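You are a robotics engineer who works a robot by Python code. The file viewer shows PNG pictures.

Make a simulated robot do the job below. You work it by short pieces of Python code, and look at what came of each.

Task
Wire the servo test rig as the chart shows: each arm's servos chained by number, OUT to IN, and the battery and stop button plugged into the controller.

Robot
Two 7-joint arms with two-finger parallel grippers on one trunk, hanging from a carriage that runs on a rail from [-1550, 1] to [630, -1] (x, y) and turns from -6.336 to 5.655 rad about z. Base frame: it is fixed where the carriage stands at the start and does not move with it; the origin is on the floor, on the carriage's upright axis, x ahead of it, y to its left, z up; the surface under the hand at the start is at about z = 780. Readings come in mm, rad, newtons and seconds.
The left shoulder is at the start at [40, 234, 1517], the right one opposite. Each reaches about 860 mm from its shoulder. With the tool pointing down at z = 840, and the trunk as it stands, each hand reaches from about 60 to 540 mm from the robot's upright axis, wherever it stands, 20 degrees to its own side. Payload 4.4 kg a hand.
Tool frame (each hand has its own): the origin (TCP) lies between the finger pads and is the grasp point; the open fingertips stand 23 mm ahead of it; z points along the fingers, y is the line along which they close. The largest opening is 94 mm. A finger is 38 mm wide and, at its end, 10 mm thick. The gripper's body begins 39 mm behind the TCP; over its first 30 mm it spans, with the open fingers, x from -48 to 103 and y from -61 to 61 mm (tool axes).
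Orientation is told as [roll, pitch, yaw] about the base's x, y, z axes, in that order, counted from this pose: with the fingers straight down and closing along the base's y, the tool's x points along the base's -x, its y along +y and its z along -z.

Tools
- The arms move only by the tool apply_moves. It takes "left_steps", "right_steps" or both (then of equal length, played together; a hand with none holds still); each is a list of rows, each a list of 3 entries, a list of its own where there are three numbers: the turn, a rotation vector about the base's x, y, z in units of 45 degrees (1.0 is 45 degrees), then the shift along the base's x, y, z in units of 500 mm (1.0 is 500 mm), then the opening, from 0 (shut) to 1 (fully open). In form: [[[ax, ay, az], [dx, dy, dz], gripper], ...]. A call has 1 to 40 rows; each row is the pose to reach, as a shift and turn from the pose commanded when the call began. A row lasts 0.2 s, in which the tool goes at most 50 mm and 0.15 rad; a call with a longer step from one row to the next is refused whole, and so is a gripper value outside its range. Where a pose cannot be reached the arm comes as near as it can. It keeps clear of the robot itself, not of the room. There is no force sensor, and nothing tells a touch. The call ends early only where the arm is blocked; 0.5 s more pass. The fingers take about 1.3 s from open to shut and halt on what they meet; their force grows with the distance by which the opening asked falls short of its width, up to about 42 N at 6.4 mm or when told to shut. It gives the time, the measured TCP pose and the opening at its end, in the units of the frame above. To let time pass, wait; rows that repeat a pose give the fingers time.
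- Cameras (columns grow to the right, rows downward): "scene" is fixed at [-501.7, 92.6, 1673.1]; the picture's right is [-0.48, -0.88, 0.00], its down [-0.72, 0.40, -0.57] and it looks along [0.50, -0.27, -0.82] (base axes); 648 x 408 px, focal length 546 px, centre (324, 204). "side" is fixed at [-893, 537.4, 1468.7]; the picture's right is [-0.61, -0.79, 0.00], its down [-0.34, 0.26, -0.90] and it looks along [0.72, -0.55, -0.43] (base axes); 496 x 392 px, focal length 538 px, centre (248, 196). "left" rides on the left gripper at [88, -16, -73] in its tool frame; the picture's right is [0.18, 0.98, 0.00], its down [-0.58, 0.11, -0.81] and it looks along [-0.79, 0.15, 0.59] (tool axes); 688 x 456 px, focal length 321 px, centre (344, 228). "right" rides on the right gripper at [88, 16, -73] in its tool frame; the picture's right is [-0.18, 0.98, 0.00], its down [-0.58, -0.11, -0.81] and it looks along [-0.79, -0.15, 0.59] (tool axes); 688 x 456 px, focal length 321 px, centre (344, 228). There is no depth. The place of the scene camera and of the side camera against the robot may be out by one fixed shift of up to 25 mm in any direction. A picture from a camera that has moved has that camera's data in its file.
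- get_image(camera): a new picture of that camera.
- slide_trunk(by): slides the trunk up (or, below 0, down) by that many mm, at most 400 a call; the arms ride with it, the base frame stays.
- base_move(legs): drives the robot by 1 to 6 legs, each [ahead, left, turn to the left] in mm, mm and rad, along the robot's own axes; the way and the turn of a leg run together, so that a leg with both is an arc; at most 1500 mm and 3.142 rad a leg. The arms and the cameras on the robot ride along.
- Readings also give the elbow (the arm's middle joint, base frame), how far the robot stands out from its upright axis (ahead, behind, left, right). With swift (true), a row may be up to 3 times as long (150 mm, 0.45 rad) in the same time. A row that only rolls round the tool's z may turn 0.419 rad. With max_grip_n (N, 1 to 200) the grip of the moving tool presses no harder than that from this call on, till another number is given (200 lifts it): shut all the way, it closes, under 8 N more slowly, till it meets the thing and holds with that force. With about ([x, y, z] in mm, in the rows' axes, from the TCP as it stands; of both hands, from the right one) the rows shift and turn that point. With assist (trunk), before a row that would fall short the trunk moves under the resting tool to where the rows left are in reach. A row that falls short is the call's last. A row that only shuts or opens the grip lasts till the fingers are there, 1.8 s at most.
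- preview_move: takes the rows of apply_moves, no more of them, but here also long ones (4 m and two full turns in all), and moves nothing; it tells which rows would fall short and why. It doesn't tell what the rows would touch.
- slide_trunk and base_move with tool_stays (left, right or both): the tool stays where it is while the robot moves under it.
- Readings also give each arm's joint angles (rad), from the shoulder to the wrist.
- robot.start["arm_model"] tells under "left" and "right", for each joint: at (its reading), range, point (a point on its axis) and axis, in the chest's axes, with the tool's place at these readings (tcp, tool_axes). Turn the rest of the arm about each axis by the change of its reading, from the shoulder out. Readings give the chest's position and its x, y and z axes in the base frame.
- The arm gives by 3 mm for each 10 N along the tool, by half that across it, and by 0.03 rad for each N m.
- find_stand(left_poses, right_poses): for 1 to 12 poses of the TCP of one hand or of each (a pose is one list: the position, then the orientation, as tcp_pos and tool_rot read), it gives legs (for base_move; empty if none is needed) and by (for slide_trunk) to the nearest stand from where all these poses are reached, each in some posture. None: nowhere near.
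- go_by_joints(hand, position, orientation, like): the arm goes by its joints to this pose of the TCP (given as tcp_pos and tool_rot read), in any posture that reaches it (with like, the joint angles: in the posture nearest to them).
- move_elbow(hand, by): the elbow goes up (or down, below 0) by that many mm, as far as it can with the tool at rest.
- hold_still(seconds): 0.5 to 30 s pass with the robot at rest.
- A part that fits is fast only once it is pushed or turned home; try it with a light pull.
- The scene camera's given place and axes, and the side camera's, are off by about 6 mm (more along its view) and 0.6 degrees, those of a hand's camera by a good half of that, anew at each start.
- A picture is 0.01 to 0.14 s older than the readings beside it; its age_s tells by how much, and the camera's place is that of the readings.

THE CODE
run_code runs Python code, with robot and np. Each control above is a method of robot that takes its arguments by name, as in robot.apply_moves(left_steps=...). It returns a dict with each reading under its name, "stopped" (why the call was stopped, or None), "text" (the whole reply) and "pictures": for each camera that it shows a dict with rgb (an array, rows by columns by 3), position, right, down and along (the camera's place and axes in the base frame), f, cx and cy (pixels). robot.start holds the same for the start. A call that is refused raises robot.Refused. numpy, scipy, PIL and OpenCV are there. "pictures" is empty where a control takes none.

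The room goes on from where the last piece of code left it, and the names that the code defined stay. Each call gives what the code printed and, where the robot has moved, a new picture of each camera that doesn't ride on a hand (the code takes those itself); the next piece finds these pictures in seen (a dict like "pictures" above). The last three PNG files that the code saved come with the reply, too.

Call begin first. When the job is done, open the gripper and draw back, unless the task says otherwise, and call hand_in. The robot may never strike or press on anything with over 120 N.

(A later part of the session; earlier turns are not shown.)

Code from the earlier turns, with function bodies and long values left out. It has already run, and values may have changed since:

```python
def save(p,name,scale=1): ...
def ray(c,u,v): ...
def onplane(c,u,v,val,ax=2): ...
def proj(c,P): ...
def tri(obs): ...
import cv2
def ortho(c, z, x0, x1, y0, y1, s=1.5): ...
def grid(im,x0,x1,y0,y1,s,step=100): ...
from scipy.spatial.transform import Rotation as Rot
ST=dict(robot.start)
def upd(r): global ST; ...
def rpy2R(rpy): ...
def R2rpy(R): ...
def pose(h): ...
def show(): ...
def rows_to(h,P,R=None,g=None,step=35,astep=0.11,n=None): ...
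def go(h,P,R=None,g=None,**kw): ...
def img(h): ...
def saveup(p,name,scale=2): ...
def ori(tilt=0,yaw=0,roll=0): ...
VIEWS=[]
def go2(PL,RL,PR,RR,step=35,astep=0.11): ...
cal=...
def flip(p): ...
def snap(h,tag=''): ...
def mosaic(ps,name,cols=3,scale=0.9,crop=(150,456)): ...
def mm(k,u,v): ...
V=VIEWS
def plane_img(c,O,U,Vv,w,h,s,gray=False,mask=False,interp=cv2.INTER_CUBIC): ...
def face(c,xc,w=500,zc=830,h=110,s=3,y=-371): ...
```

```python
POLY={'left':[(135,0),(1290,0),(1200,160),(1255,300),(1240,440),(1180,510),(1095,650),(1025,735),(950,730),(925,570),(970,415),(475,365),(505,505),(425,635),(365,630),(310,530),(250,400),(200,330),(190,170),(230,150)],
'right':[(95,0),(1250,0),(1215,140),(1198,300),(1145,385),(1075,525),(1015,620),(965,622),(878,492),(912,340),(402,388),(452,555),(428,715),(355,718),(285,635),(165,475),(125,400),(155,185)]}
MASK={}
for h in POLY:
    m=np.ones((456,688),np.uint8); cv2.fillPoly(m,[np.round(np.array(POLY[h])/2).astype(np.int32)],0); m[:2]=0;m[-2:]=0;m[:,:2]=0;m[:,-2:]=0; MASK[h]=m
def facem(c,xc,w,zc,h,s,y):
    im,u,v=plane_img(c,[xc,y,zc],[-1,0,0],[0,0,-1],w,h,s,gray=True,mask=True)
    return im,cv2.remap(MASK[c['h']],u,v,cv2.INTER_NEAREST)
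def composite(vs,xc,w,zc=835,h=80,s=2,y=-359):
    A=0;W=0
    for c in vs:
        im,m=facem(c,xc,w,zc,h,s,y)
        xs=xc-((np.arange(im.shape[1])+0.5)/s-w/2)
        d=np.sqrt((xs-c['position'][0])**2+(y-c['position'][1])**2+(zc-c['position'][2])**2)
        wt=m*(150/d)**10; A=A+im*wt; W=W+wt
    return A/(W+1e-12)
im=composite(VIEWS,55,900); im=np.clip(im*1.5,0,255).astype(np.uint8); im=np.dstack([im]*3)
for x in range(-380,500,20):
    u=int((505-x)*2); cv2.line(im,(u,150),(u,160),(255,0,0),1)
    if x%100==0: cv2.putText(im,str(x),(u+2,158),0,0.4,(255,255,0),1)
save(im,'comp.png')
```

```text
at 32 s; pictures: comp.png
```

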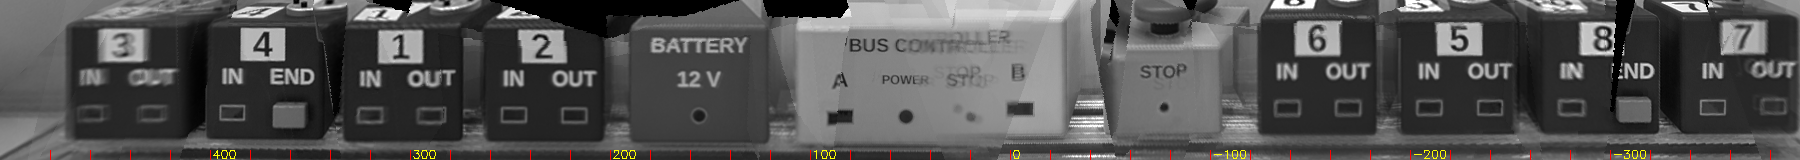

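```python
from scipy.optimize import least_squares
SOCK0={'3I':459.5,'3O':429,'4I':389,'1I':320,'1O':289.5,'2I':248,'2O':218,'BAT':155.7,'A':85,'PWR':52,'STP':20,'B':-7,'BTN':-77,'6I':-139,'6O':-169,'5I':-210,'5O':-240,'8I':-281,'7I':-351,'7O':-381}
LM={}
for k,x in SOCK0.items():
    LM[k]=(x,818.5,20,14); LM[k+'t']=(x,837,22 if k[-1]!='O' else 26,13)
for k,x in (('3',444),('4',374),('1',305),('2',233),('6',-154),('5',-225),('8',-296),('7',-366),('BAT',156),('C1',70),('C2',40),('C3',10)): LM['n'+k]=(x,853,27,18)
def subpix(r):
    j,i=np.unravel_index(np.argmax(r),r.shape)
    if j in(0,r.shape[0]-1) or i in(0,r.shape[1]-1): return None
    dx=0.5*(r[j,i-1]-r[j,i+1])/(r[j,i-1]-2*r[j,i]+r[j,i+1]); dy=0.5*(r[j-1,i]-r[j+1,i])/(r[j-1,i]-2*r[j,i]+r[j+1,i])
    return i+dx,j+dy,r[j,i]
def pxscale(c,P):
    a=proj(c,P);return min(np.linalg.norm(proj(c,np.array(P)+[1,0,0])-a),np.linalg.norm(proj(c,np.array(P)+[0,0,1])-a))
def match_all(vs,LM,y=-359,srch=7,s=4,thr=0.85,refs=None):
    obs=[];T={}
    for k,(x,z,w,h) in LM.items():
        cand=[]
        for c in vs:
            if (np.array([x,y,z])-c['position'])@c['along']<20: continue
            im,m=facem(c,x,w,z,h,s,y)
            if m.min()>0: cand.append((pxscale(c,[x,y,z]),c['id'],c,im))
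        if len(cand)<2: continue
        cand.sort(key=lambda t:-t[0]); t=cand[0][3]; T[k]=t
        for sc,_,c,_ in cand:
            if sc<0.6: continue
            im,m=facem(c,x,w+2*srch,z,h+2*srch,s,y)
            r=subpix(cv2.matchTemplate(im,t,cv2.TM_CCOEFF_NORMED))
            if r is None or r[2]<thr: continue
            P=np.array([x-(r[0]/s-srch),y,z-(r[1]/s-srch)])
            if facem(c,P[0],w,P[2],h,1,y)[1].min()==0: continue
            obs.append((k,c['id'],proj(c,P),r[2],sc))
    return obs,T
import copy
for p in VIEWS:
    p['pos0']=p['position'].copy(); p['Rc0']=Rot.from_matrix(np.array([p['right'],p['down'],p['along']]).T).as_matrix()
obs,T=match_all(VIEWS,LM); print(len(obs))
def BA(obs,vids,sp=0.8,sr=0.002,spx=0.2,src='cam',verbose=True,fitf=False):
    keys=sorted(set(o[0] for o in obs)); keys=[k for k in keys if sum(o[0]==k for o in obs)>=3]
    obs=[o for o in obs if o[0] in keys]
    ki={k:i for i,k in enumerate(keys)}; vi={v:i for i,v in enumerate(vids)}
    oi=np.array([ki[o[0]] for o in obs]); ov=np.array([vi[o[1]] for o in obs]); uv=np.array([o[2] for o in obs])
    hand=np.array([VIEWS[v]['h']=='right' for v in vids],int)
    if src=='cam':
        p0=np.array([VIEWS[v]['pos0'] for v in vids]); Rc0=np.array([VIEWS[v]['Rc0'] for v in vids])
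    else:
        p0=np.array([VIEWS[v]['P']+VIEWS[v]['R']@NOM[VIEWS[v]['h']][0] for v in vids]); Rc0=np.array([VIEWS[v]['R']@NOM[VIEWS[v]['h']][1] for v in vids])
    n=len(vids)
    def unpack(x):
        he=x[:16].reshape(2,8); dv=x[16:16+6*n].reshape(n,6); X=x[16+6*n:].reshape(-1,3)
        pc=p0+np.einsum('nij,nj->ni',Rc0,he[hand,:3])+dv[:,:3]
        Rc=Rot.from_rotvec(dv[:,3:]/1000).as_matrix()@Rc0@Rot.from_rotvec(he[hand,3:6]/1000).as_matrix()
        return he,dv,X,pc,Rc
    def res(x):
        he,dv,X,pc,Rc=unpack(x)
        q=np.einsum('nji,nj->ni',Rc[ov],X[oi]-pc[ov]); m=q[:,:2]/q[:,2:]
        m=m*(1+he[hand[ov],6:7]/1000+he[hand[ov],7:8]/1000*(m**2).sum(1,keepdims=True))
        e=(m*320.8+[344,228]-uv)/spx
        e=np.sign(e)*np.sqrt(2*4*(np.sqrt(1+e**2/4)-1))
        return np.r_[e.ravel(),(dv[:,:3]/sp).ravel(),(dv[:,3:]/(sr*1000)).ravel(),(he[:,:3]/3).ravel(),(he[:,3:6]/6).ravel(),(he[:,6:]/(20 if fitf else 0.01)).ravel(),(X[:,1]+359)/20]
    x0=np.r_[np.zeros(16+6*n),np.array([[LM[k][0],-359,LM[k][1]] for k in keys]).ravel()]
    s=least_squares(res,x0,method='lm'); he,dv,X,pc,Rc=unpack(s.x)
    if verbose:
        cov=np.linalg.inv(s.jac.T@s.jac)
        print(src,'cost',s.cost,'px rms',np.sqrt(np.mean(s.fun[:2*len(obs)]**2))*spx,'nobs',len(obs)); print(he); print(np.sqrt(np.diag(cov))[:16].reshape(2,8)); print('dv rms',dv.std(0))
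    return he,dv,dict(zip(keys,X)),pc,Rc
NOM={}
for h in('left','right'):
    vs=[p for p in VIEWS if p['h']==h]
    NOM[h]=(np.mean([p['R'].T@(p['pos0']-p['P']) for p in vs],0),Rot.from_matrix([p['R'].T@p['Rc0'] for p in vs]).mean().as_matrix())
    print(NOM[h])
vids=list(range(20))
o1=BA(obs,vids,src='cam'); o2=BA(obs,vids,src='tcp'); o3=BA(obs,vids,src='cam',fitf=True)
print(np.c_[o1[1],o2[1]])
for k,v in o1[2].items(): print(k,v,sum(o[0]==k for o in obs))
```

```text
208
(array([ 87.84, -16.97, -72.77]), array([[-0.18,  0.58, -0.79],
       [-0.98, -0.11,  0.15],
       [ 0.  ,  0.81,  0.59]]))
(array([ 87.48,  17.94, -73.1 ]), array([[ 0.19,  0.58, -0.79],
       [-0.98,  0.11, -0.15],
       [-0.  ,  0.81,  0.59]]))
cam cost 15.70309610912605 px rms 0.024554780025230233 nobs 182
[[ 0.23 -2.34  1.05  6.52 -4.02 -2.52 -0.    0.  ]
 [ 0.68 -0.04  3.13 -3.07  0.26  4.27  0.    0.  ]]
[[1.22 0.98 1.48 2.57 3.07 3.05 0.01 0.01]
 [1.34 1.05 1.41 2.84 3.31 3.22 0.01 0.01]]
dv rms [0.37 0.51 0.36 0.37 0.66 0.67]
tcp cost 19.367573917208706 px rms 0.0251690257095124 nobs 182
[[-0.06 -3.59  1.55  4.59 -3.95 -3.3  -0.   -0.  ]
 [ 1.38 -0.48  2.87 -1.77 -1.78  5.17  0.   -0.  ]]
[[1.22 0.98 1.47 2.57 3.08 3.06 0.01 0.01]
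 [1.34 1.05 1.41 2.84 3.31 3.21 0.01 0.01]]
dv rms [0.53 0.51 0.39 0.6  0.59 0.71]
cam cost 15.311906722114449 px rms 0.02527317339862318 nobs 182
[[ 0.38 -2.28  1.26  6.61 -4.09 -2.44 -1.45  0.03]
 [ 0.7   0.04  2.6  -3.14 -0.44  4.4   1.77  5.31]]
[[1.26 1.01 1.64 2.67 3.15 3.08 6.02 2.14]
 [1.34 1.07 1.76 2.84 3.43 3.31 7.53 6.37]]
dv rms [0.36 0.49 0.35 0.36 0.67 0.7 ]
[[ 0.23  0.2   0.44 -0.31 -0.58  1.14 -0.4   0.21  0.5  -0.46 -0.52  1.18]
 [ 0.53 -1.51 -0.61 -0.55 -0.57  0.2   0.55 -0.18  1.1  -1.49  1.11  1.32]
 [ 0.18  1.    0.3   0.23 -0.42  0.08 -0.5   0.24 -0.05  0.34 -0.08  0.29]
 [-0.08  0.19  0.65 -0.56 -0.53 -1.09 -0.13 -1.44  0.   -0.75 -0.02  0.61]
 [ 0.36 -0.1  -0.16  0.13  0.29  0.73 -0.63 -0.28  0.72 -0.98  0.62 -0.07]
 [ 0.28  0.15  0.11 -0.01 -0.93 -0.44 -0.54  0.34 -0.34  0.43 -0.81 -1.2 ]
 [ 0.22 -0.23  0.15 -0.26  0.17  0.02  0.22 -0.47  0.   -0.27 -0.31 -0.76]
 [-0.25  0.64  0.3   0.04  0.26  0.78 -0.12  0.13 -0.37  0.41  0.87  0.26]
 [-0.15 -0.25 -0.09 -0.07  0.93 -0.26  0.69  0.01  0.04 -0.22  0.34 -0.41]
 [-0.8   0.07 -0.21  0.15  0.61  0.49 -0.6   0.42 -0.23  0.3  -0.84 -0.47]
 [-0.01 -0.15 -0.46  0.44 -0.58 -0.86  0.2  -0.18 -0.12  0.1  -0.35 -0.67]
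 [ 0.19 -0.02 -0.48  0.52  0.22  0.63  0.22  0.97  0.22  0.55  0.11 -0.24]
 [-0.31 -0.18  0.23 -0.35  1.14 -0.45  1.13  0.69 -0.5   1.05  0.46  1.16]
 [-0.36 -0.6  -0.06 -0.22 -0.24 -0.24 -0.47  0.15 -0.22  0.4   0.42 -0.31]
 [ 0.36 -0.19 -0.71  0.38 -1.42  0.74  0.02 -0.07 -0.36  0.24 -0.73  0.07]
 [-0.65  0.59 -0.13  0.59  1.13 -0.93 -0.35 -0.47 -0.38 -0.12 -0.88 -0.92]
 [-0.55  0.12  0.01  0.09  0.19 -1.04 -0.19 -0.22 -0.16  0.09 -0.15 -0.51]
 [ 0.37 -0.25  0.38 -0.65  0.02 -0.25  0.96  0.57  0.02  0.47 -0.55  0.39]
 [ 0.06 -0.06  0.3  -0.47 -0.43  0.04 -0.61  0.16 -0.15  0.34  0.78 -0.5 ]
 [ 0.39  0.6   0.02  0.28  0.35  0.88  0.54 -0.52  0.27 -0.73 -0.18  0.67]]
1O [ 287.88 -359.07  822.82] 3
2I [ 248.3  -359.18  822.19] 9
2It [ 248.83 -359.09  840.66] 6
2O [ 218.49 -358.99  822.35] 9
2Ot [ 218.54 -359.04  840.61] 6
3I [ 457.45 -359.38  822.32] 4
3It [ 457.71 -359.54  840.56] 4
3O [ 427.16 -359.45  822.38] 5
3Ot [ 430.78 -359.51  840.14] 4
4I [ 388.5  -359.45  821.54] 4
4It [ 389.29 -359.65  840.08] 3
5I [-210.99 -358.88  817.71] 10
5It [-210.51 -358.93  836.18] 9
5O [-240.5  -359.    818.23] 5
5Ot [-240.55 -358.94  836.51] 4
6I [-141.01 -358.82  817.98] 10
6It [-141.07 -358.86  836.2 ] 10
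6O [-170.55 -358.84  817.85] 10
6Ot [-170.63 -358.86  836.09] 10
7O [-378.88 -359.03  816.1 ] 3
7Ot [-378.89 -359.06  834.44] 3
8I [-280.73 -358.91  817.41] 3
A [  81.12 -358.66  818.4 ] 3
B [ -10.74 -358.74  819.81] 4
BAT [ 156.87 -358.89  822.55] 8
BATt [ 157.23 -358.84  841.01] 7
Bt [ -11.12 -358.68  836.8 ] 3
PWR [  55.06 -358.51  822.98] 5
PWRt [  55.24 -358.49  841.06] 3
STP [  27.05 -358.72  824.14] 3
n3 [ 442.38 -359.52  856.51] 4
n5 [-225.92 -359.02  851.64] 5
n6 [-154.43 -358.93  851.29] 3
at 32 s; pictures: none, as the robot has not moved
```

```python
go2([130,-240,890],ori(5),[-130,-240,890],ori(5)); show()
def base_to(x):
    bx=ST['chest position'][0]; hd=np.arctan2(ST['chest axes'][0][1],ST['chest axes'][0][0])
    d=x-bx
    return upd(robot.base_move(legs=[[float(d*np.cos(hd)),float(-d*np.sin(hd)),0]]))
print(ST['chest axes'])
n0=len(VIEWS)
for x in (100,200,280):
    base_to(x); show(); snap('left','sv'); snap('right','sv')
mosaic(VIEWS[n0:],'m.png',cols=2,scale=1.2)
```

```text
left [128.0, -238.1, 889.9] [-0.005, -0.093, -1.565] w 93.9 q [-0.291, 0.176, -0.518, 1.689, -0.04, -1.267, 0.545] el [283.3, 45.2, 1154.0]
right [-127.7, -241.5, 889.9] [-0.004, -0.086, -1.569] w 93.8 q [-0.368, 0.017, -0.311, 1.693, -0.131, -1.257, 0.346] el [-234.4, 63.1, 1159.2]
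t 33.4 base [2.4, -0.5, -1.552] out [285.0, 140.0, 356.0, 296.0] chest [-1.0, 0.5, 1517.9]
[[0.018, -0.9998, -0.0003], [0.9998, 0.018, 0.0], [0.0, -0.0003, 1.0]]
left [227.8, -238.0, 890.1] [-0.005, -0.093, -1.565] w 93.9 q [-0.291, 0.176, -0.517, 1.689, -0.04, -1.265, 0.545] el [384.3, 46.8, 1156.5]
right [-28.1, -241.9, 888.4] [-0.004, -0.088, -1.569] w 93.8 q [-0.37, 0.019, -0.311, 1.691, -0.129, -1.251, 0.346] el [-132.6, 65.3, 1158.2]
t 35.0 base [101.8, -0.1, -1.553] out [285.0, 140.0, 356.0, 296.0] chest [99.6, -0.7, 1517.3]
left [330.1, -237.3, 889.5] [-0.005, -0.093, -1.564] w 93.9 q [-0.291, 0.176, -0.517, 1.689, -0.04, -1.265, 0.545] el [482.9, 50.3, 1153.5]
right [73.1, -241.0, 889.0] [-0.004, -0.09, -1.567] w 93.8 q [-0.37, 0.019, -0.311, 1.691, -0.129, -1.251, 0.346] el [-31.5, 64.4, 1157.9]
t 36.4 base [197.6, -4.2, -1.548] out [285.0, 140.0, 357.0, 296.0] chest [200.8, 1.4, 1517.2]
left [405.0, -237.8, 889.7] [-0.005, -0.093, -1.565] w 93.9 q [-0.291, 0.176, -0.517, 1.689, -0.04, -1.265, 0.545] el [562.4, 46.7, 1151.4]
right [150.1, -240.6, 889.2] [-0.001, -0.088, -1.569] w 93.8 q [-0.37, 0.019, -0.311, 1.691, -0.129, -1.251, 0.346] el [43.9, 64.8, 1158.3]
t 37.8 base [280.0, -1.1, -1.549] out [285.0, 140.0, 356.0, 296.0] chest [278.1, 0.3, 1518.2]
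at 38 s; pictures: scene, side, m.png
```

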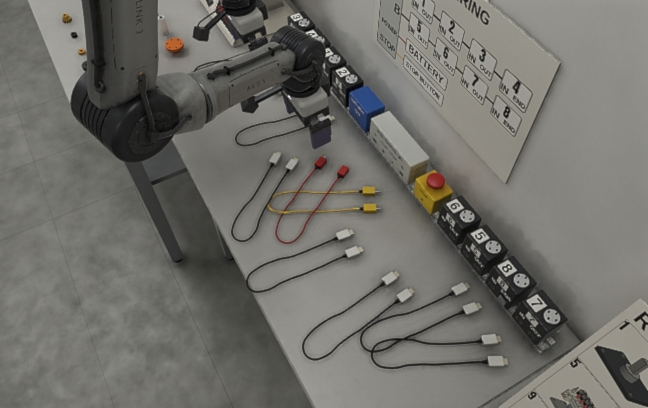

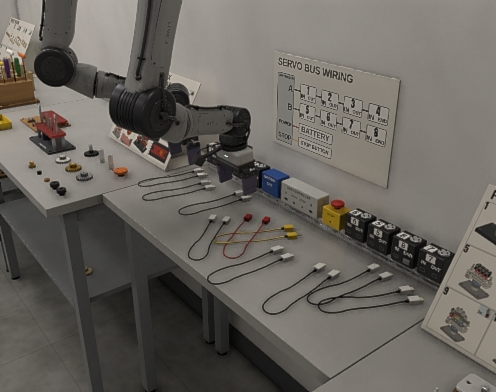

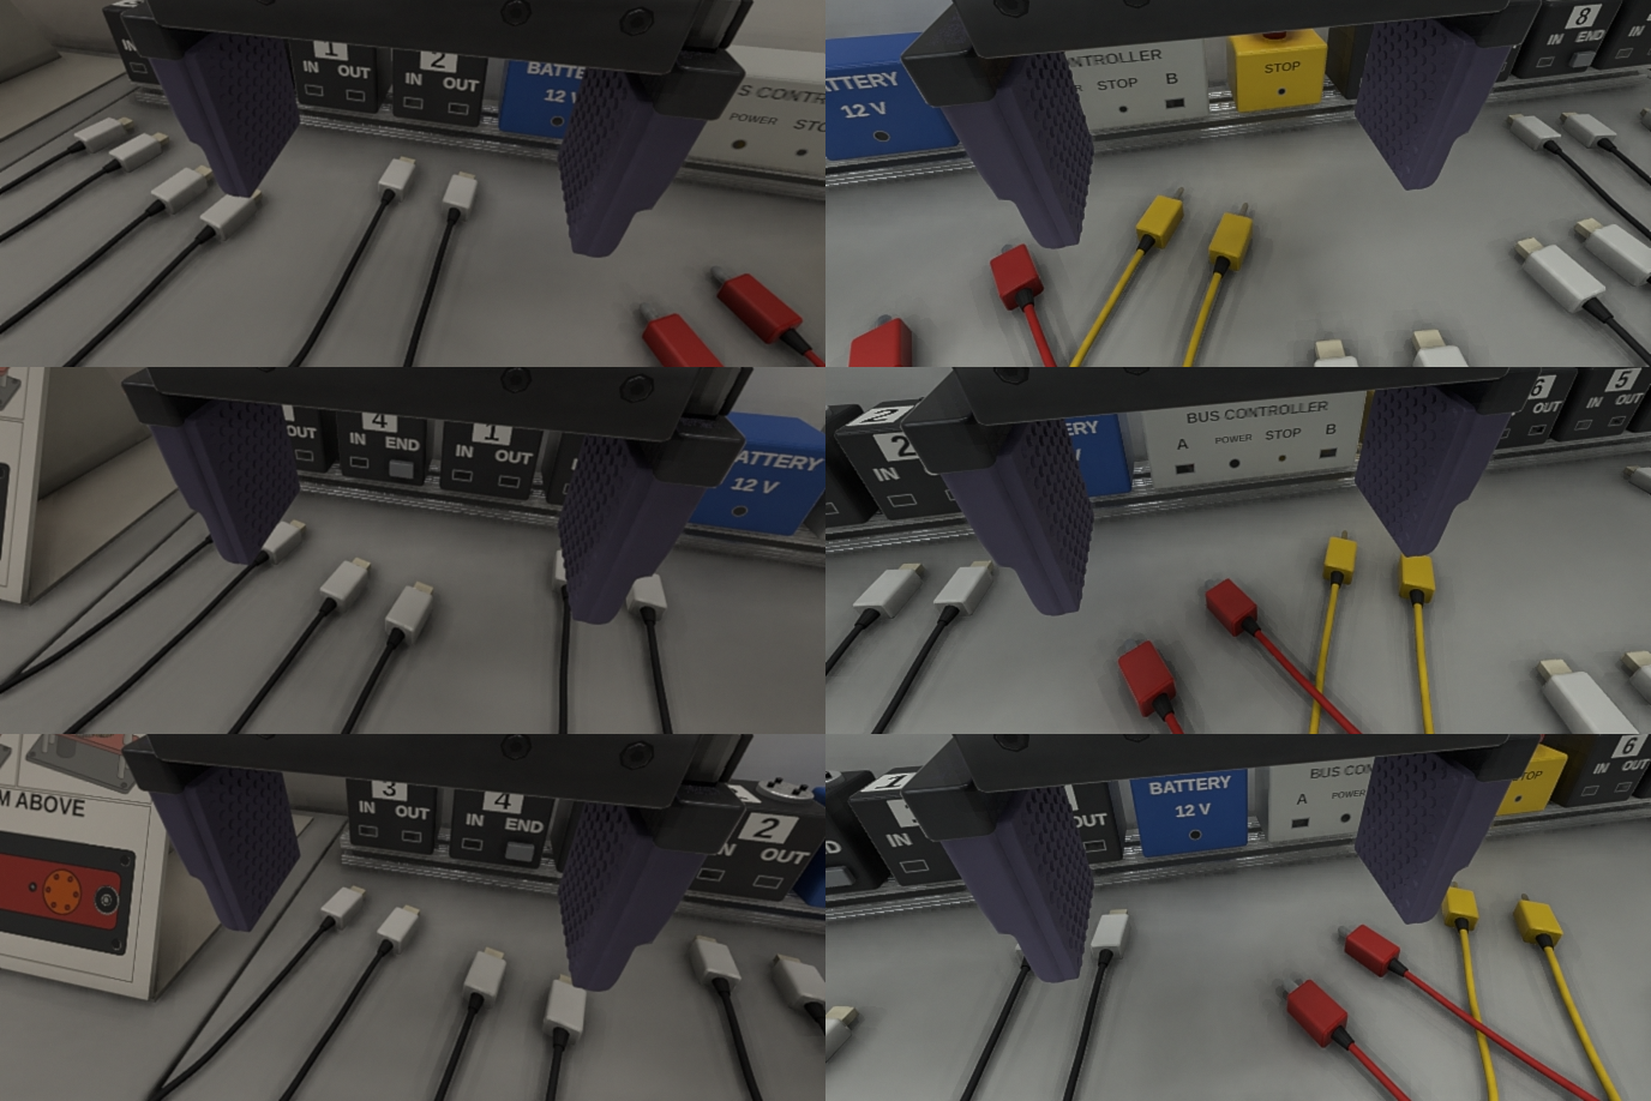

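```python
go2([410,-285,855],ori(10),[150,-285,855],ori(10)); show()
n0=len(VIEWS); snap('left','sv'); snap('right','sv')
for x in (210,140,70,0,-70,-140,-195):
    base_to(x); snap('left','sv'); snap('right','sv')
show()
mosaic(VIEWS[n0:],'m.png',cols=4,scale=0.68)
```

```text
left [412.7, -284.8, 854.4] [0.003, -0.174, -1.569] w 93.9 q [-0.185, 0.15, -0.506, 1.485, -0.054, -1.101, 0.534] el [553.1, 6.5, 1145.5]
right [148.8, -283.9, 855.0] [-0.001, -0.169, -1.569] w 93.8 q [-0.262, 0.009, -0.3, 1.497, -0.136, -1.087, 0.356] el [53.1, 25.6, 1147.4]
t 38.7 base [280.4, -1.1, -1.549] out [327.0, 103.0, 349.0, 295.0] chest [278.3, 0.4, 1518.3]
left [-58.7, -285.5, 856.1] [-0.001, -0.175, -1.569] w 93.9 q [-0.185, 0.152, -0.506, 1.489, -0.049, -1.101, 0.531] el [83.5, 6.9, 1143.5]
right [-322.7, -284.2, 854.2] [-0.001, -0.169, -1.569] w 93.8 q [-0.262, 0.009, -0.3, 1.499, -0.136, -1.087, 0.356] el [-424.0, 25.1, 1146.9]
t 48.3 base [-191.5, -1.9, -1.547] out [328.0, 103.0, 350.0, 295.0] chest [-192.2, 0.1, 1516.8]
at 48 s; pictures: scene, side, m.png
```

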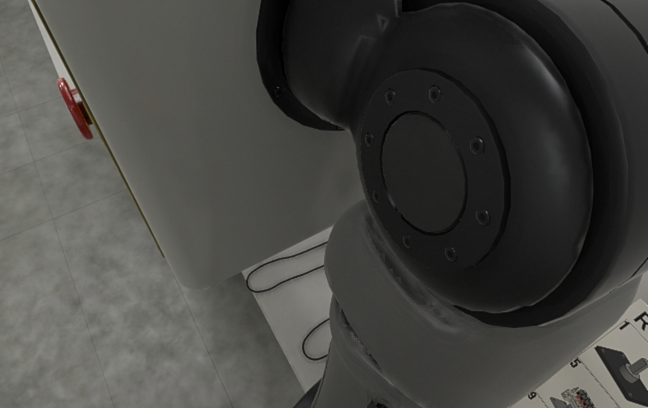

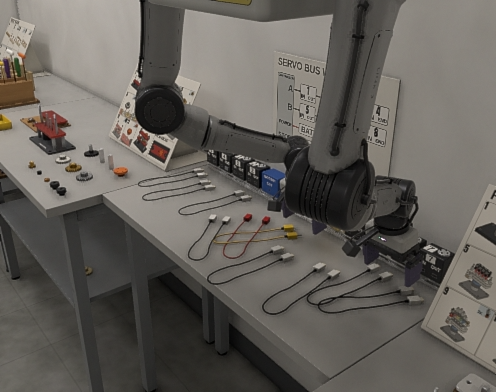

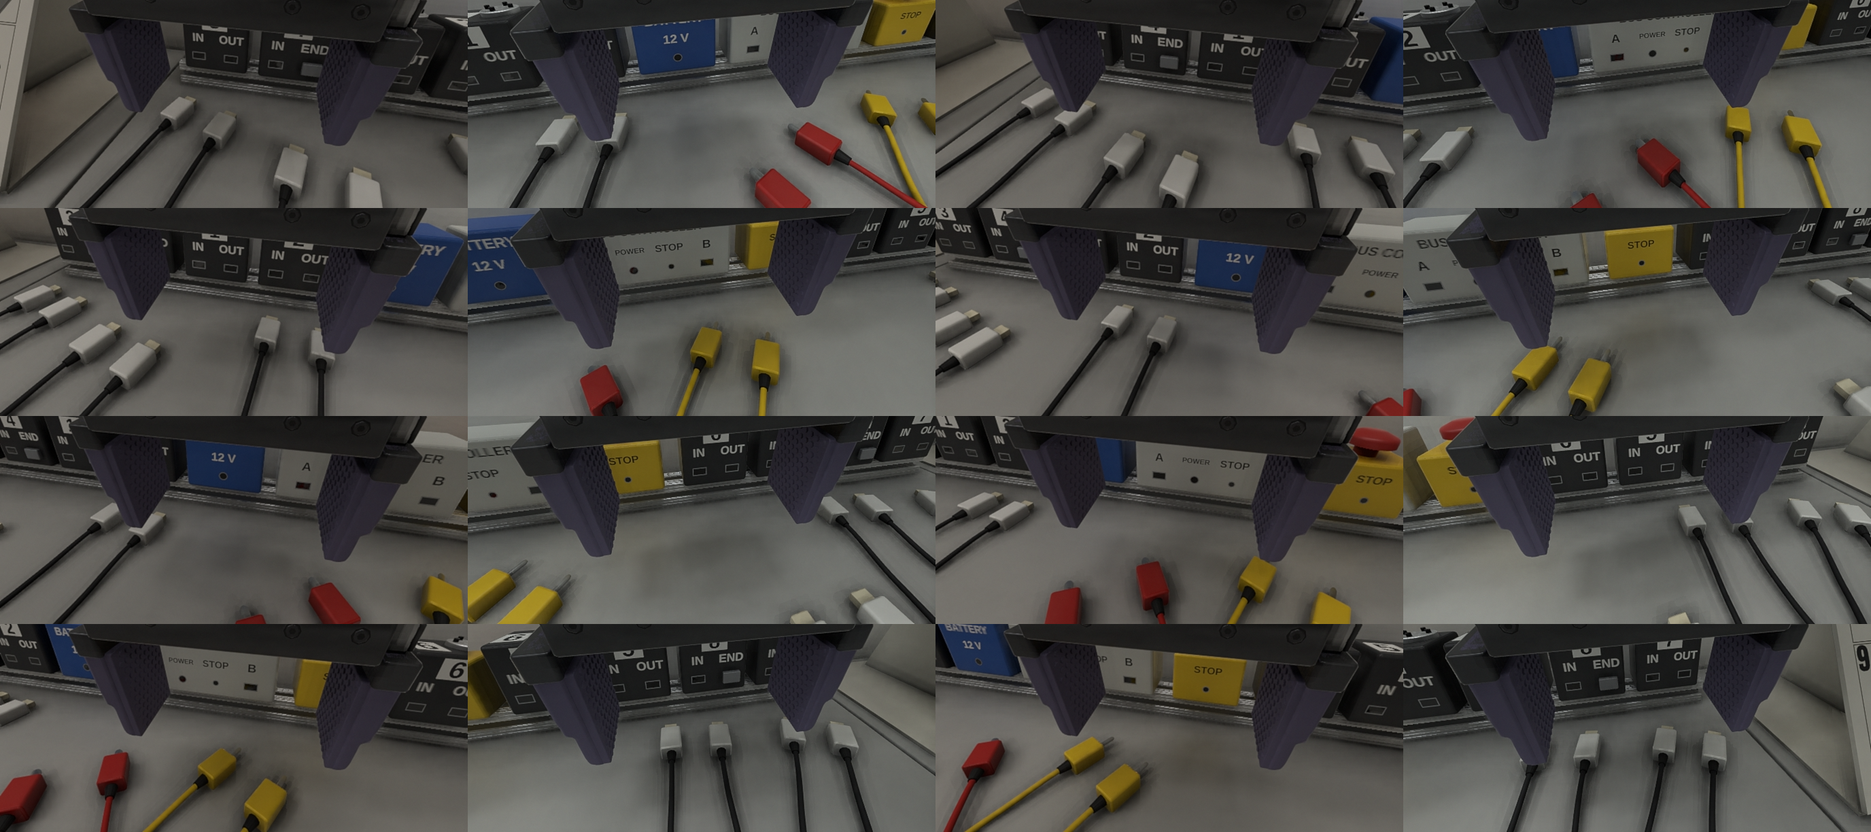

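```python
def init_raw(p):
    if 'pos0' not in p:
        p['pos0']=p['position'].copy(); p['Rc0']=Rot.from_matrix(np.array([p['right'],p['down'],p['along']]).T).as_matrix()
def setcam(p,pc,Rc):
    p['position']=np.array(pc); p['right'],p['down'],p['along']=Rc[:,0].copy(),Rc[:,1].copy(),Rc[:,2].copy(); p['Rc']=Rc
def prior(p):
    h=p['h']; p1=p['P']+p['R']@NOM[h][0]; R1=p['R']@NOM[h][1]
    return (p['pos0']+p1)/2, Rot.from_matrix([p['Rc0'],R1]).mean().as_matrix()
for p in VIEWS: init_raw(p)
for h in('left','right'):
    vs=[p for p in VIEWS if p['h']==h]
    NOM[h]=(np.mean([p['R'].T@(p['pos0']-p['P']) for p in vs],0),Rot.from_matrix([p['R'].T@p['Rc0'] for p in vs]).mean().as_matrix())
    print(NOM[h][0])
HE={'left':o1[0][0][:6],'right':o1[0][1][:6]}
def apply_he(p):
    pc,Rc=prior(p); he=HE[p['h']]
    setcam(p,pc+Rc@he[:3],Rc@Rot.from_rotvec(he[3:6]/1000).as_matrix())
for p in VIEWS: apply_he(p)
def BA2(obs,vids,sp=0.45,sr=0.8,spx=0.08):
    keys=sorted(set(o[0] for o in obs)); keys=[k for k in keys if sum(o[0]==k for o in obs)>=3]
    obs=[o for o in obs if o[0] in keys]
    ki={k:i for i,k in enumerate(keys)}; vi={v:i for i,v in enumerate(vids)}
    oi=np.array([ki[o[0]] for o in obs]); ov=np.array([vi[o[1]] for o in obs]); uv=np.array([o[2] for o in obs])
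    hand=np.array([VIEWS[v]['h']=='right' for v in vids],int); pr=[prior(VIEWS[v]) for v in vids]
    p0=np.array([a for a,b in pr]); Rc0=np.array([b for a,b in pr]); n=len(vids)
    def unpack(x):
        he=x[:12].reshape(2,6); dv=x[12:12+6*n].reshape(n,6); X=x[12+6*n:].reshape(-1,3)
        pc=p0+np.einsum('nij,nj->ni',Rc0,he[hand,:3])+dv[:,:3]
        Rc=Rot.from_rotvec(dv[:,3:]/1000).as_matrix()@Rc0@Rot.from_rotvec(he[hand,3:6]/1000).as_matrix()
        return he,dv,X,pc,Rc
    def res(x):
        he,dv,X,pc,Rc=unpack(x)
        q=np.einsum('nji,nj->ni',Rc[ov],X[oi]-pc[ov]); e=(q[:,:2]/q[:,2:]*320.8+[344,228]-uv)/spx
        e=np.sign(e)*np.sqrt(2*4*(np.sqrt(1+e**2/4)-1))
        return np.r_[e.ravel(),(dv[:,:3]/sp).ravel(),(dv[:,3:]/sr).ravel(),(he[:,:3]/2.5).ravel(),(he[:,3:6]/5).ravel(),(X[:,1]+359)/20]
    x0=np.r_[HE['left'],HE['right'],np.zeros(6*n),np.array([[LM[k][0],-359,LM[k][1]] for k in keys]).ravel()]
    s=least_squares(res,x0,method='lm'); he,dv,X,pc,Rc=unpack(s.x); cov=np.linalg.inv(s.jac.T@s.jac)
    print('cost',s.cost,'px rms',np.sqrt(np.mean(s.fun[:2*len(obs)]**2))*spx,'nobs',len(obs)); print(he); print(np.sqrt(np.diag(cov))[:12].reshape(2,6)); print('dv rms',dv.std(0))
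    HE['left'],HE['right']=he[0].copy(),he[1].copy()
    for v,a,b in zip(vids,pc,Rc): setcam(VIEWS[v],a,b)
    return dv,dict(zip(keys,X))
for k in LM: LM[k]=(LM[k][0],LM[k][1]+2.5)+LM[k][2:]
obs,T=match_all(VIEWS,LM); dv,XX=BA2(obs,list(range(len(VIEWS))))
obs,T=match_all(VIEWS,LM,srch=3); dv,XX=BA2(obs,list(range(len(VIEWS))))
for k,v in sorted(XX.items(),key=lambda t:-t[1][0]): print(k,v,sum(o[0]==k for o in obs),end='; ')
print(); print(dv)
```

```text
[ 87.39 -16.99 -73.01]
[ 87.66  17.7  -73.22]
cost 104.26119136247713 px rms 0.02179411571719598 nobs 378
[[ 0.56 -2.39  1.06  6.48 -5.71 -5.66]
 [ 0.76 -1.11  3.8  -3.47  0.76  1.99]]
[[0.42 0.47 0.45 0.94 0.6  0.56]
 [0.42 0.48 0.45 0.96 0.6  0.57]]
dv rms [0.43 0.37 0.39 0.27 0.57 0.55]
cost 105.20840913723693 px rms 0.021775885131075708 nobs 382
[[ 0.63 -2.4   1.02  6.3  -5.81 -5.57]
 [ 0.83 -1.1   3.77 -3.59  0.72  2.04]]
[[0.42 0.47 0.45 0.93 0.6  0.56]
 [0.42 0.47 0.45 0.93 0.59 0.57]]
dv rms [0.43 0.37 0.39 0.28 0.57 0.57]
3It [ 459.62 -359.46  839.29] 7; 3I [ 459.61 -359.42  820.77] 8; n3 [ 444.32 -359.4   855.37] 4; 3O [ 429.05 -359.37  820.78] 7; 3Ot [ 429.04 -359.43  839.32] 8; 4I [ 389.24 -359.38  820.78] 9; 4It [ 388.93 -359.44  839.3 ] 8; 1I [ 319.92 -359.58  820.65] 7; 1It [ 319.92 -359.59  839.21] 7; 1Ot [ 289.82 -359.45  839.27] 7; 1O [ 289.76 -359.39  820.75] 3; 2I [ 247.93 -359.5   820.69] 14; 2It [ 247.92 -359.41  839.3 ] 11; 2O [ 218.14 -359.34  820.77] 13; 2Ot [ 218.03 -359.41  839.29] 11; BAT [ 156.01 -359.41  820.7 ] 15; BATt [ 155.96 -359.36  839.32] 15; nBAT [ 155.67 -359.31  855.3 ] 4; A [  85.34 -359.42  820.75] 9; At [  84.85 -359.41  839.28] 7; PWRt [  51.64 -359.36  839.3 ] 11; PWR [  51.58 -359.41  820.73] 13; STP [  20.35 -359.43  820.73] 13; STPt [  19.87 -359.38  839.29] 12; nC3 [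   9.75 -359.37  855.36] 3; Bt [  -7.36 -359.39  839.29] 9; B [  -7.42 -359.45  820.7 ] 11; BTNt [ -77.37 -359.44  839.27] 7; BTN [ -77.45 -359.52  820.66] 7; 6It [-139.   -359.6   839.31] 13; 6I [-139.45 -359.59  820.63] 14; 6O [-168.56 -359.59  820.63] 13; 6Ot [-168.99 -359.61  839.19] 13; 5It [-210.15 -359.64  839.18] 12; 5I [-210.58 -359.63  820.59] 13; n5 [-225.44 -359.68  855.15] 3; 5O [-240.   -359.66  820.6 ] 9; 5Ot [-240.   -359.67  839.16] 6; 8I [-280.97 -359.67  820.58] 5; 8It [-280.99 -359.69  839.18] 6; 7I [-351.6  -359.77  820.54] 4; 7Ot [-382.07 -359.85  838.96] 5; 7O [-382.1  -359.84  820.35] 6; 
[[-0.14  0.09  0.47 -0.33 -0.26  1.18]
 [ 0.76 -1.01  0.36 -0.79 -0.08  0.79]
 [ 0.03  0.7  -0.07  0.22 -0.28  0.06]
 [-0.08 -0.64  0.4  -0.45 -0.45 -0.06]
 [ 0.02 -0.28  0.11 -0.12  0.18  0.3 ]
 [-0.05  0.26 -0.04  0.04 -0.85 -0.55]
 [ 0.25 -0.22 -0.07  0.    0.03 -0.16]
 [-0.28  0.43  0.01  0.22  0.32  1.02]
 [ 0.39  0.02 -0.24 -0.08 -0.04 -0.28]
 [-0.76  0.12 -0.22  0.12 -0.28  0.66]
 [ 0.12 -0.13 -0.46  0.39 -0.48 -0.33]
 [ 0.43  0.54 -0.04  0.37  0.02 -0.13]
 [ 0.66  0.25 -0.42  0.28  0.99  0.14]
 [-0.45 -0.19 -0.11  0.02  0.04 -0.15]
 [ 0.53 -0.09 -0.71  0.19  0.09  0.12]
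 [-0.26  0.24 -0.13  0.11  0.13 -2.08]
 [-0.33  0.09 -0.3   0.25 -0.4  -0.63]
 [ 0.79  0.25  0.35 -0.14  0.16  0.42]
 [-0.36  0.23 -0.11  0.11 -0.22 -0.22]
 [ 0.77 -0.26  0.19 -0.26  0.44  0.41]
 [-0.55 -0.16  0.01 -0.12  0.63  0.54]
 [-0.36  0.77 -0.02  0.31 -0.34  0.83]
 [-0.54 -0.06  0.73 -0.6   0.84  0.11]
 [ 0.34 -0.56 -0.06 -0.02 -1.14 -0.59]
 [ 0.76 -0.41  0.41 -0.45  0.88  1.26]
 [-0.2   0.14 -0.05  0.08  0.75 -0.09]
 [-0.1   0.04 -0.13  0.1   0.1  -0.05]
 [ 0.23  0.31  0.31 -0.22  0.91  0.03]
 [-0.36 -0.01  0.59 -0.27 -0.54 -0.43]
 [-0.59 -0.1  -0.33  0.13  1.32 -0.28]
 [-0.31 -0.21  0.32 -0.21  0.1   0.13]
 [ 0.53  0.16  0.17 -0.01 -0.4   0.2 ]
 [-0.08 -0.23 -0.57  0.25 -1.09 -0.37]
 [ 0.31 -0.76 -0.23 -0.1   0.41 -0.25]
 [ 0.06 -0.27  0.89 -0.41 -0.91  0.18]
 [-0.14  0.21  0.24 -0.1  -0.96 -0.24]
 [-0.53  0.67  0.61  0.07 -0.3  -0.66]
 [-0.43 -0.21 -0.66  0.27  0.29  0.24]
 [-0.14  0.02 -0.9   0.51  0.58  0.11]
 [-0.25  0.35  0.02  0.05  0.19 -0.15]
 [ 0.67  0.07 -0.47  0.35 -0.19 -0.45]
 [-0.35 -0.13  0.14 -0.07  0.39 -0.1 ]]
at 48 s; pictures: none, as the robot has not moved
```

```python
YF=-359.5
def composite(vs,xc,w,zc=835,h=80,s=2,y=YF,pw=10):
    A=0;W=0
    for c in vs:
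        im,m=facem(c,xc,w,zc,h,s,y)
        xs=xc-((np.arange(im.shape[1])+0.5)/s-w/2)
        d=np.sqrt((xs-c['position'][0])**2+(y-c['position'][1])**2+(zc-c['position'][2])**2)
        wt=m*(150/d*abs(y-c['position'][1])/d)**pw; A=A+im*wt; W=W+wt
    return A/(W+1e-18)
MAPV=list(VIEWS)
MAPS=5; MAPX0=505; MAPZ0=885
FMAP=composite(MAPV,55,900,zc=835,h=100,s=MAPS,pw=8).astype(np.float32)
im=np.clip(FMAP*1.5,0,255).astype(np.uint8); im=np.dstack([im]*3)
for x in range(-380,500,10):
    u=int((505-x)*5); cv2.line(im,(u,490),(u,500),(255,0,0),1)
    if x%50==0: cv2.putText(im,str(x),(u+2,488),0,0.5,(255,255,0),1)
for z in range(790,885,10):
    for u0 in (0,1500,3000): cv2.putText(im,'_'+str(z),(u0,int((885-z)*5)),0,0.4,(255,255,0),1)
save(np.vstack([im[:,:1500],im[:,1500:3000],im[:,3000:]]),'comp.png')
# socket centres by point symmetry
SOCK={};pats=[]
for k,x in SOCK0.items():
    z=820.7
    for it in range(2):
        a=composite(MAPV,x,24,zc=z,h=18,s=10,pw=8).astype(np.float32)
        b=a.copy()
        if k[0].isdigit(): b=np.maximum(b,np.percentile(b,65))
        else:
            med=np.median(b); 
            if k in('A','B','PWR','STP'): b=np.clip(b,0.6*med,None)
            else: b=cv2.GaussianBlur(np.hypot(cv2.Sobel(b,cv2.CV_32F,1,0),cv2.Sobel(b,cv2.CV_32F,0,1)),(0,0),2)
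        t=b[::-1,::-1][30:-30,30:-30].copy()
        r=subpix(cv2.matchTemplate(b,t,cv2.TM_CCOEFF_NORMED))
        if r is None: print('fail',k); break
        x-=(r[0]-30)/20; z-=(r[1]-30)/20
    SOCK[k]=np.array([x,YF,z]); print(k,SOCK[k],end='; ')
    pats.append(composite(MAPV,x,24,zc=z,h=18,s=15,pw=8))
im=np.vstack([np.hstack(pats[i:i+5]) for i in range(0,20,5)]); save(np.clip(im*1.8,0,255).astype(np.uint8),'socks.png')
```

```text
3I [ 458.79 -359.5   820.98]; 3O [ 428.73 -359.5   821.01]; 4I [ 388.81 -359.5   821.03]; 1I [ 318.93 -359.5   821.1 ]; 1O [ 288.95 -359.5   821.08]; 2I [ 248.96 -359.5   821.14]; 2O [ 218.98 -359.5   821.11]; BAT [ 157.04 -359.5   821.19]; fail A
A [  85.  -359.5  820.7]; fail PWR
PWR [  52.  -359.5  820.7]; fail STP
STP [  20.  -359.5  820.7]; fail B
B [  -7.  -359.5  820.7]; fail BTN
BTN [ -77.  -359.5  820.7]; fail 6I
6I [-139.  -359.5  820.7]; fail 6O
6O [-169.  -359.5  820.7]; 5I [-210.63 -359.5   821.34]; 5O [-240.66 -359.5   821.36]; 8I [-280.65 -359.5   821.37]; 7I [-350.58 -359.5   821.42]; 7O [-380.62 -359.5   821.41];
at 48 s; pictures: comp.png, socks.png
```

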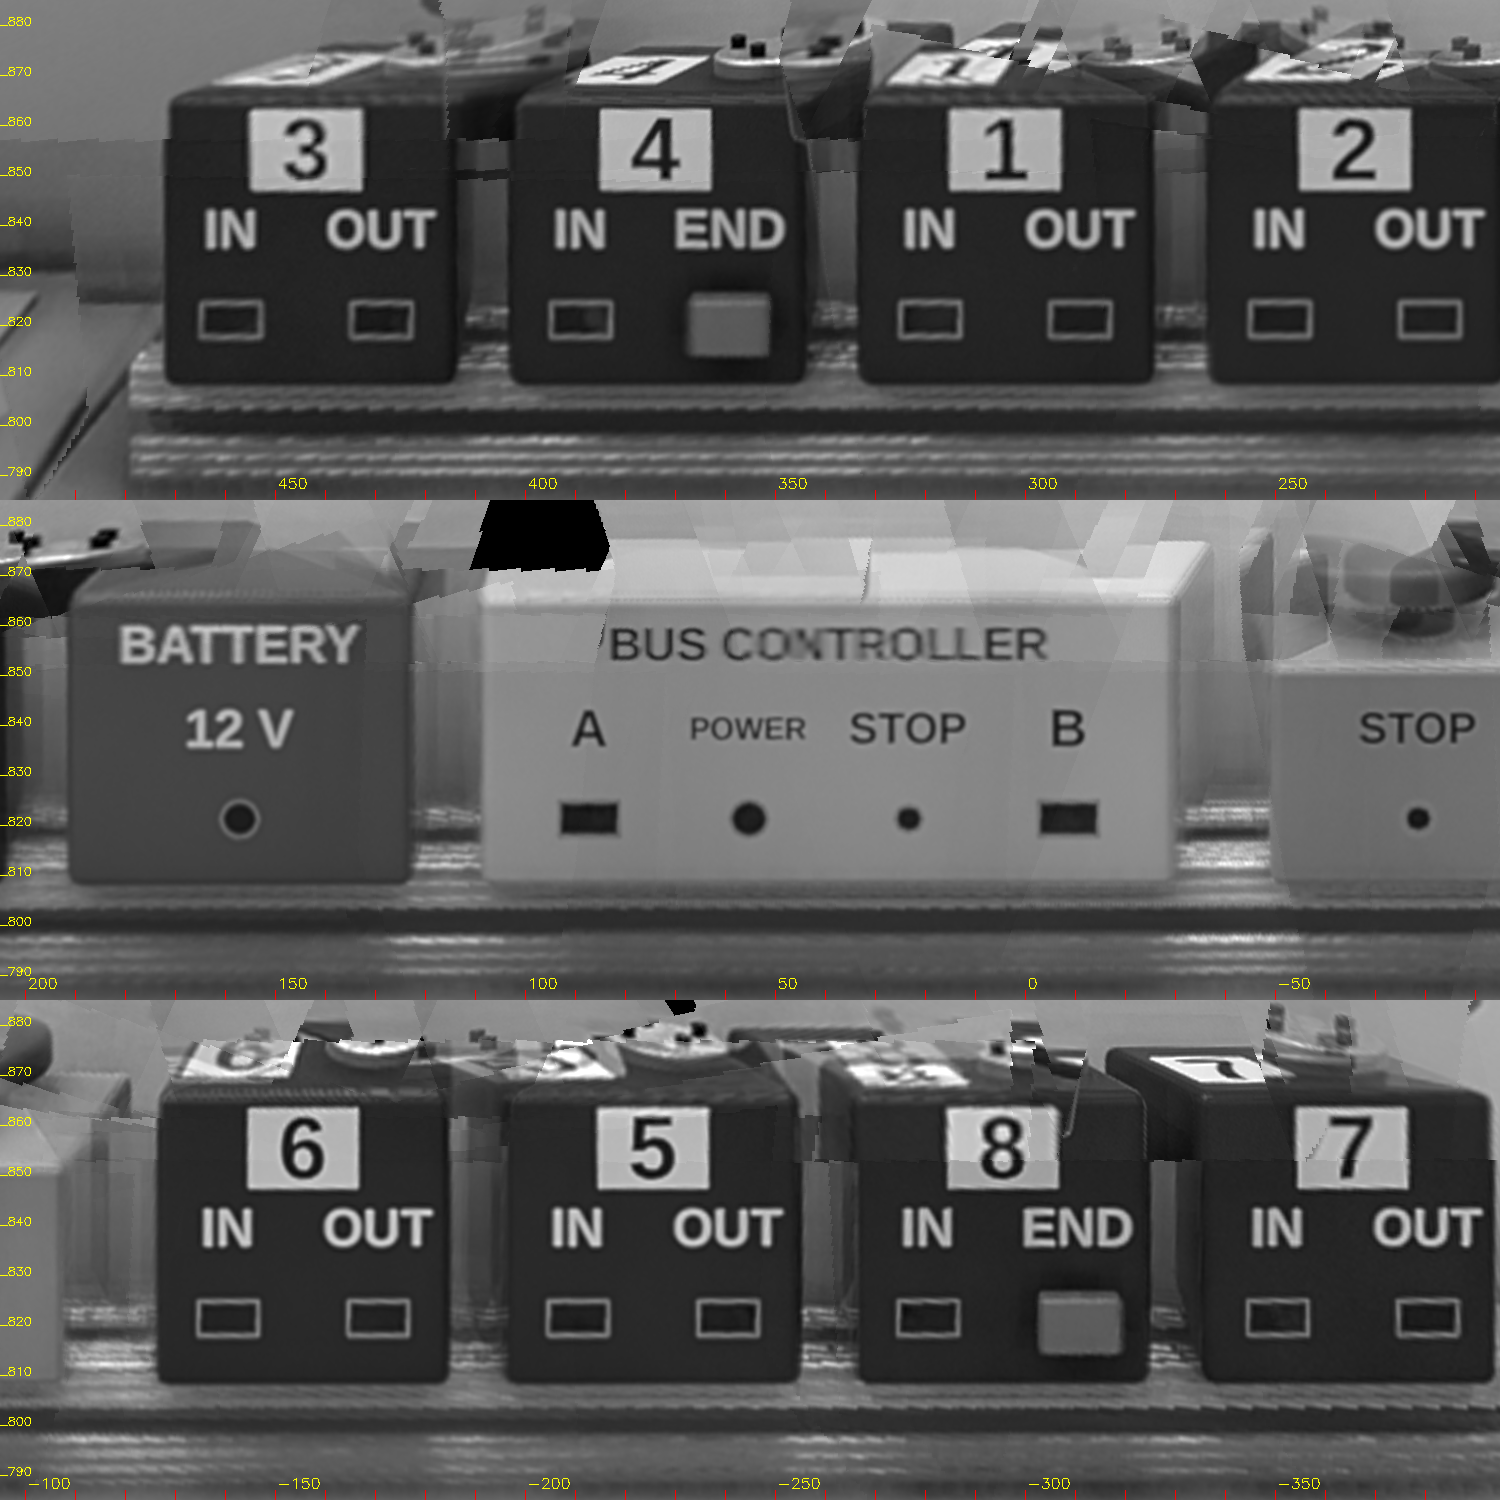

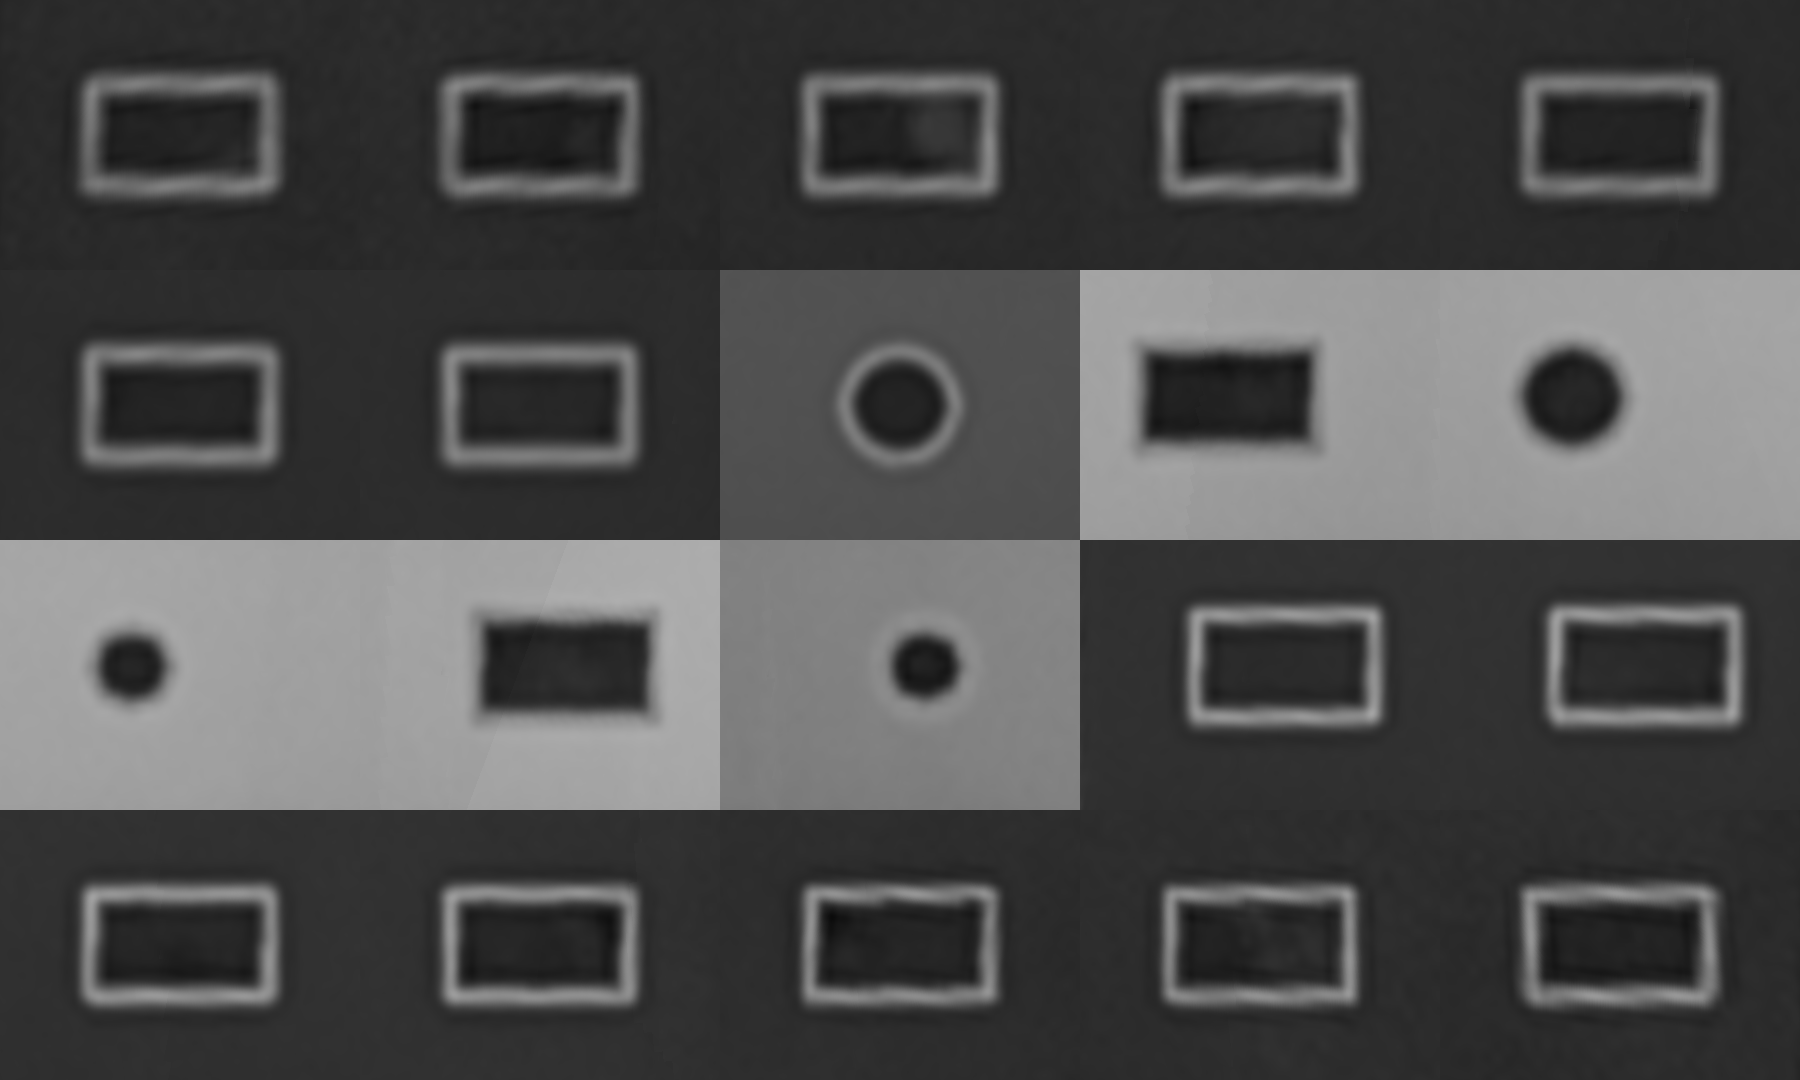

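```python
for k,x in dict(A=87.2,PWR=55.2,STP=23.2,B=-8.8,BTN=-78.7,**{'6I':-140.7,'6O':-170.7}).items():
    z=821.2
    for it in range(2):
        b=composite(MAPV,x,24,zc=z,h=18,s=10,pw=8).astype(np.float32)
        b=np.maximum(b,np.percentile(b,65)) if k[0].isdigit() else np.clip(b,0.6*np.median(b),None)
        r=subpix(cv2.matchTemplate(b,b[::-1,::-1][30:-30,30:-30].copy(),cv2.TM_CCOEFF_NORMED))
        x-=(r[0]-30)/20; z-=(r[1]-30)/20
    SOCK[k]=np.array([x,YF,z]); print(k,SOCK[k])
def crop(c,P,half=40,scale=6,gain=1.3,pts=None,hv=None):
    uv=proj(c,P) if len(P)==3 else np.array(P); hv=hv or half
    u0=int(round(uv[0]))-half; v0=int(round(uv[1]))-hv
    M=np.array([[1/scale,0,u0+0.5/scale-0.5],[0,1/scale,v0+0.5/scale-0.5]])
    im=cv2.warpAffine(c['rgb'],M,(int(2*half*scale),int(2*hv*scale)),flags=cv2.INTER_CUBIC|cv2.WARP_INVERSE_MAP)
    im=np.clip(im*gain,0,255).astype(np.uint8)
    if pts is not None:
        for col,ps in pts:
            for q in ps:
                w=(np.array(proj(c,q) if len(q)==3 else q)-[u0,v0])*scale-0.5; cv2.circle(im,(int(round(w[0]*16)),int(round(w[1]*16))),16,col,-1,cv2.LINE_AA,4)
    cv2.putText(im,'%d %d,%d'%(c.get('id',-1),u0,v0),(3,14),0,0.45,(255,255,0),1)
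    return im
def tile(ims,name,cols=4):
    ims=list(ims)
    while len(ims)%cols: ims.append(np.zeros_like(ims[0]))
    save(np.vstack([np.hstack(ims[i:i+cols]) for i in range(0,len(ims),cols)]),name)
def vis(c,P,m=25):
    if (np.array(P)-c['position'])@c['along']<20: return False
    u,v=proj(c,P).astype(int)
    return m<u<688-m and m<v<456-m and MASK[c['h']][v-m//2:v+m//2,u-m//2:u+m//2].min()>0
Pq=[345,-262,790]
vs=sorted([c for c in VIEWS if vis(c,Pq)],key=lambda c:np.linalg.norm(c['position']-Pq))
print([(c['id'],c['position']) for c in vs])
tile([crop(c,Pq,45,5) for c in vs[:8]],'t.png')
```

```text
A [  87.12 -359.5   821.21]
PWR [  55.2  -359.5   821.21]
STP [  23.21 -359.5   821.21]
B [  -8.66 -359.5   821.23]
BTN [ -78.68 -359.5   821.27]
6I [-140.66 -359.5   821.31]
6O [-170.65 -359.5   821.32]
[(30, array([ 256.76, -188.78,  913.85])), (22, array([ 311.89, -146.31,  956.46])), (24, array([ 388.44, -146.75,  956.53])), (16, array([ 255.64, -129.18,  934.8 ])), (20, array([ 209.83, -146.95,  956.68])), (10, array([ 161.65, -178.33,  937.96])), (14, array([ 183.96, -210.72,  989.4 ])), (6, array([ 104.8 , -201.15,  919.14])), (18, array([ 122.3 , -124.55,  920.77]))]
at 48 s; pictures: t.png
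```

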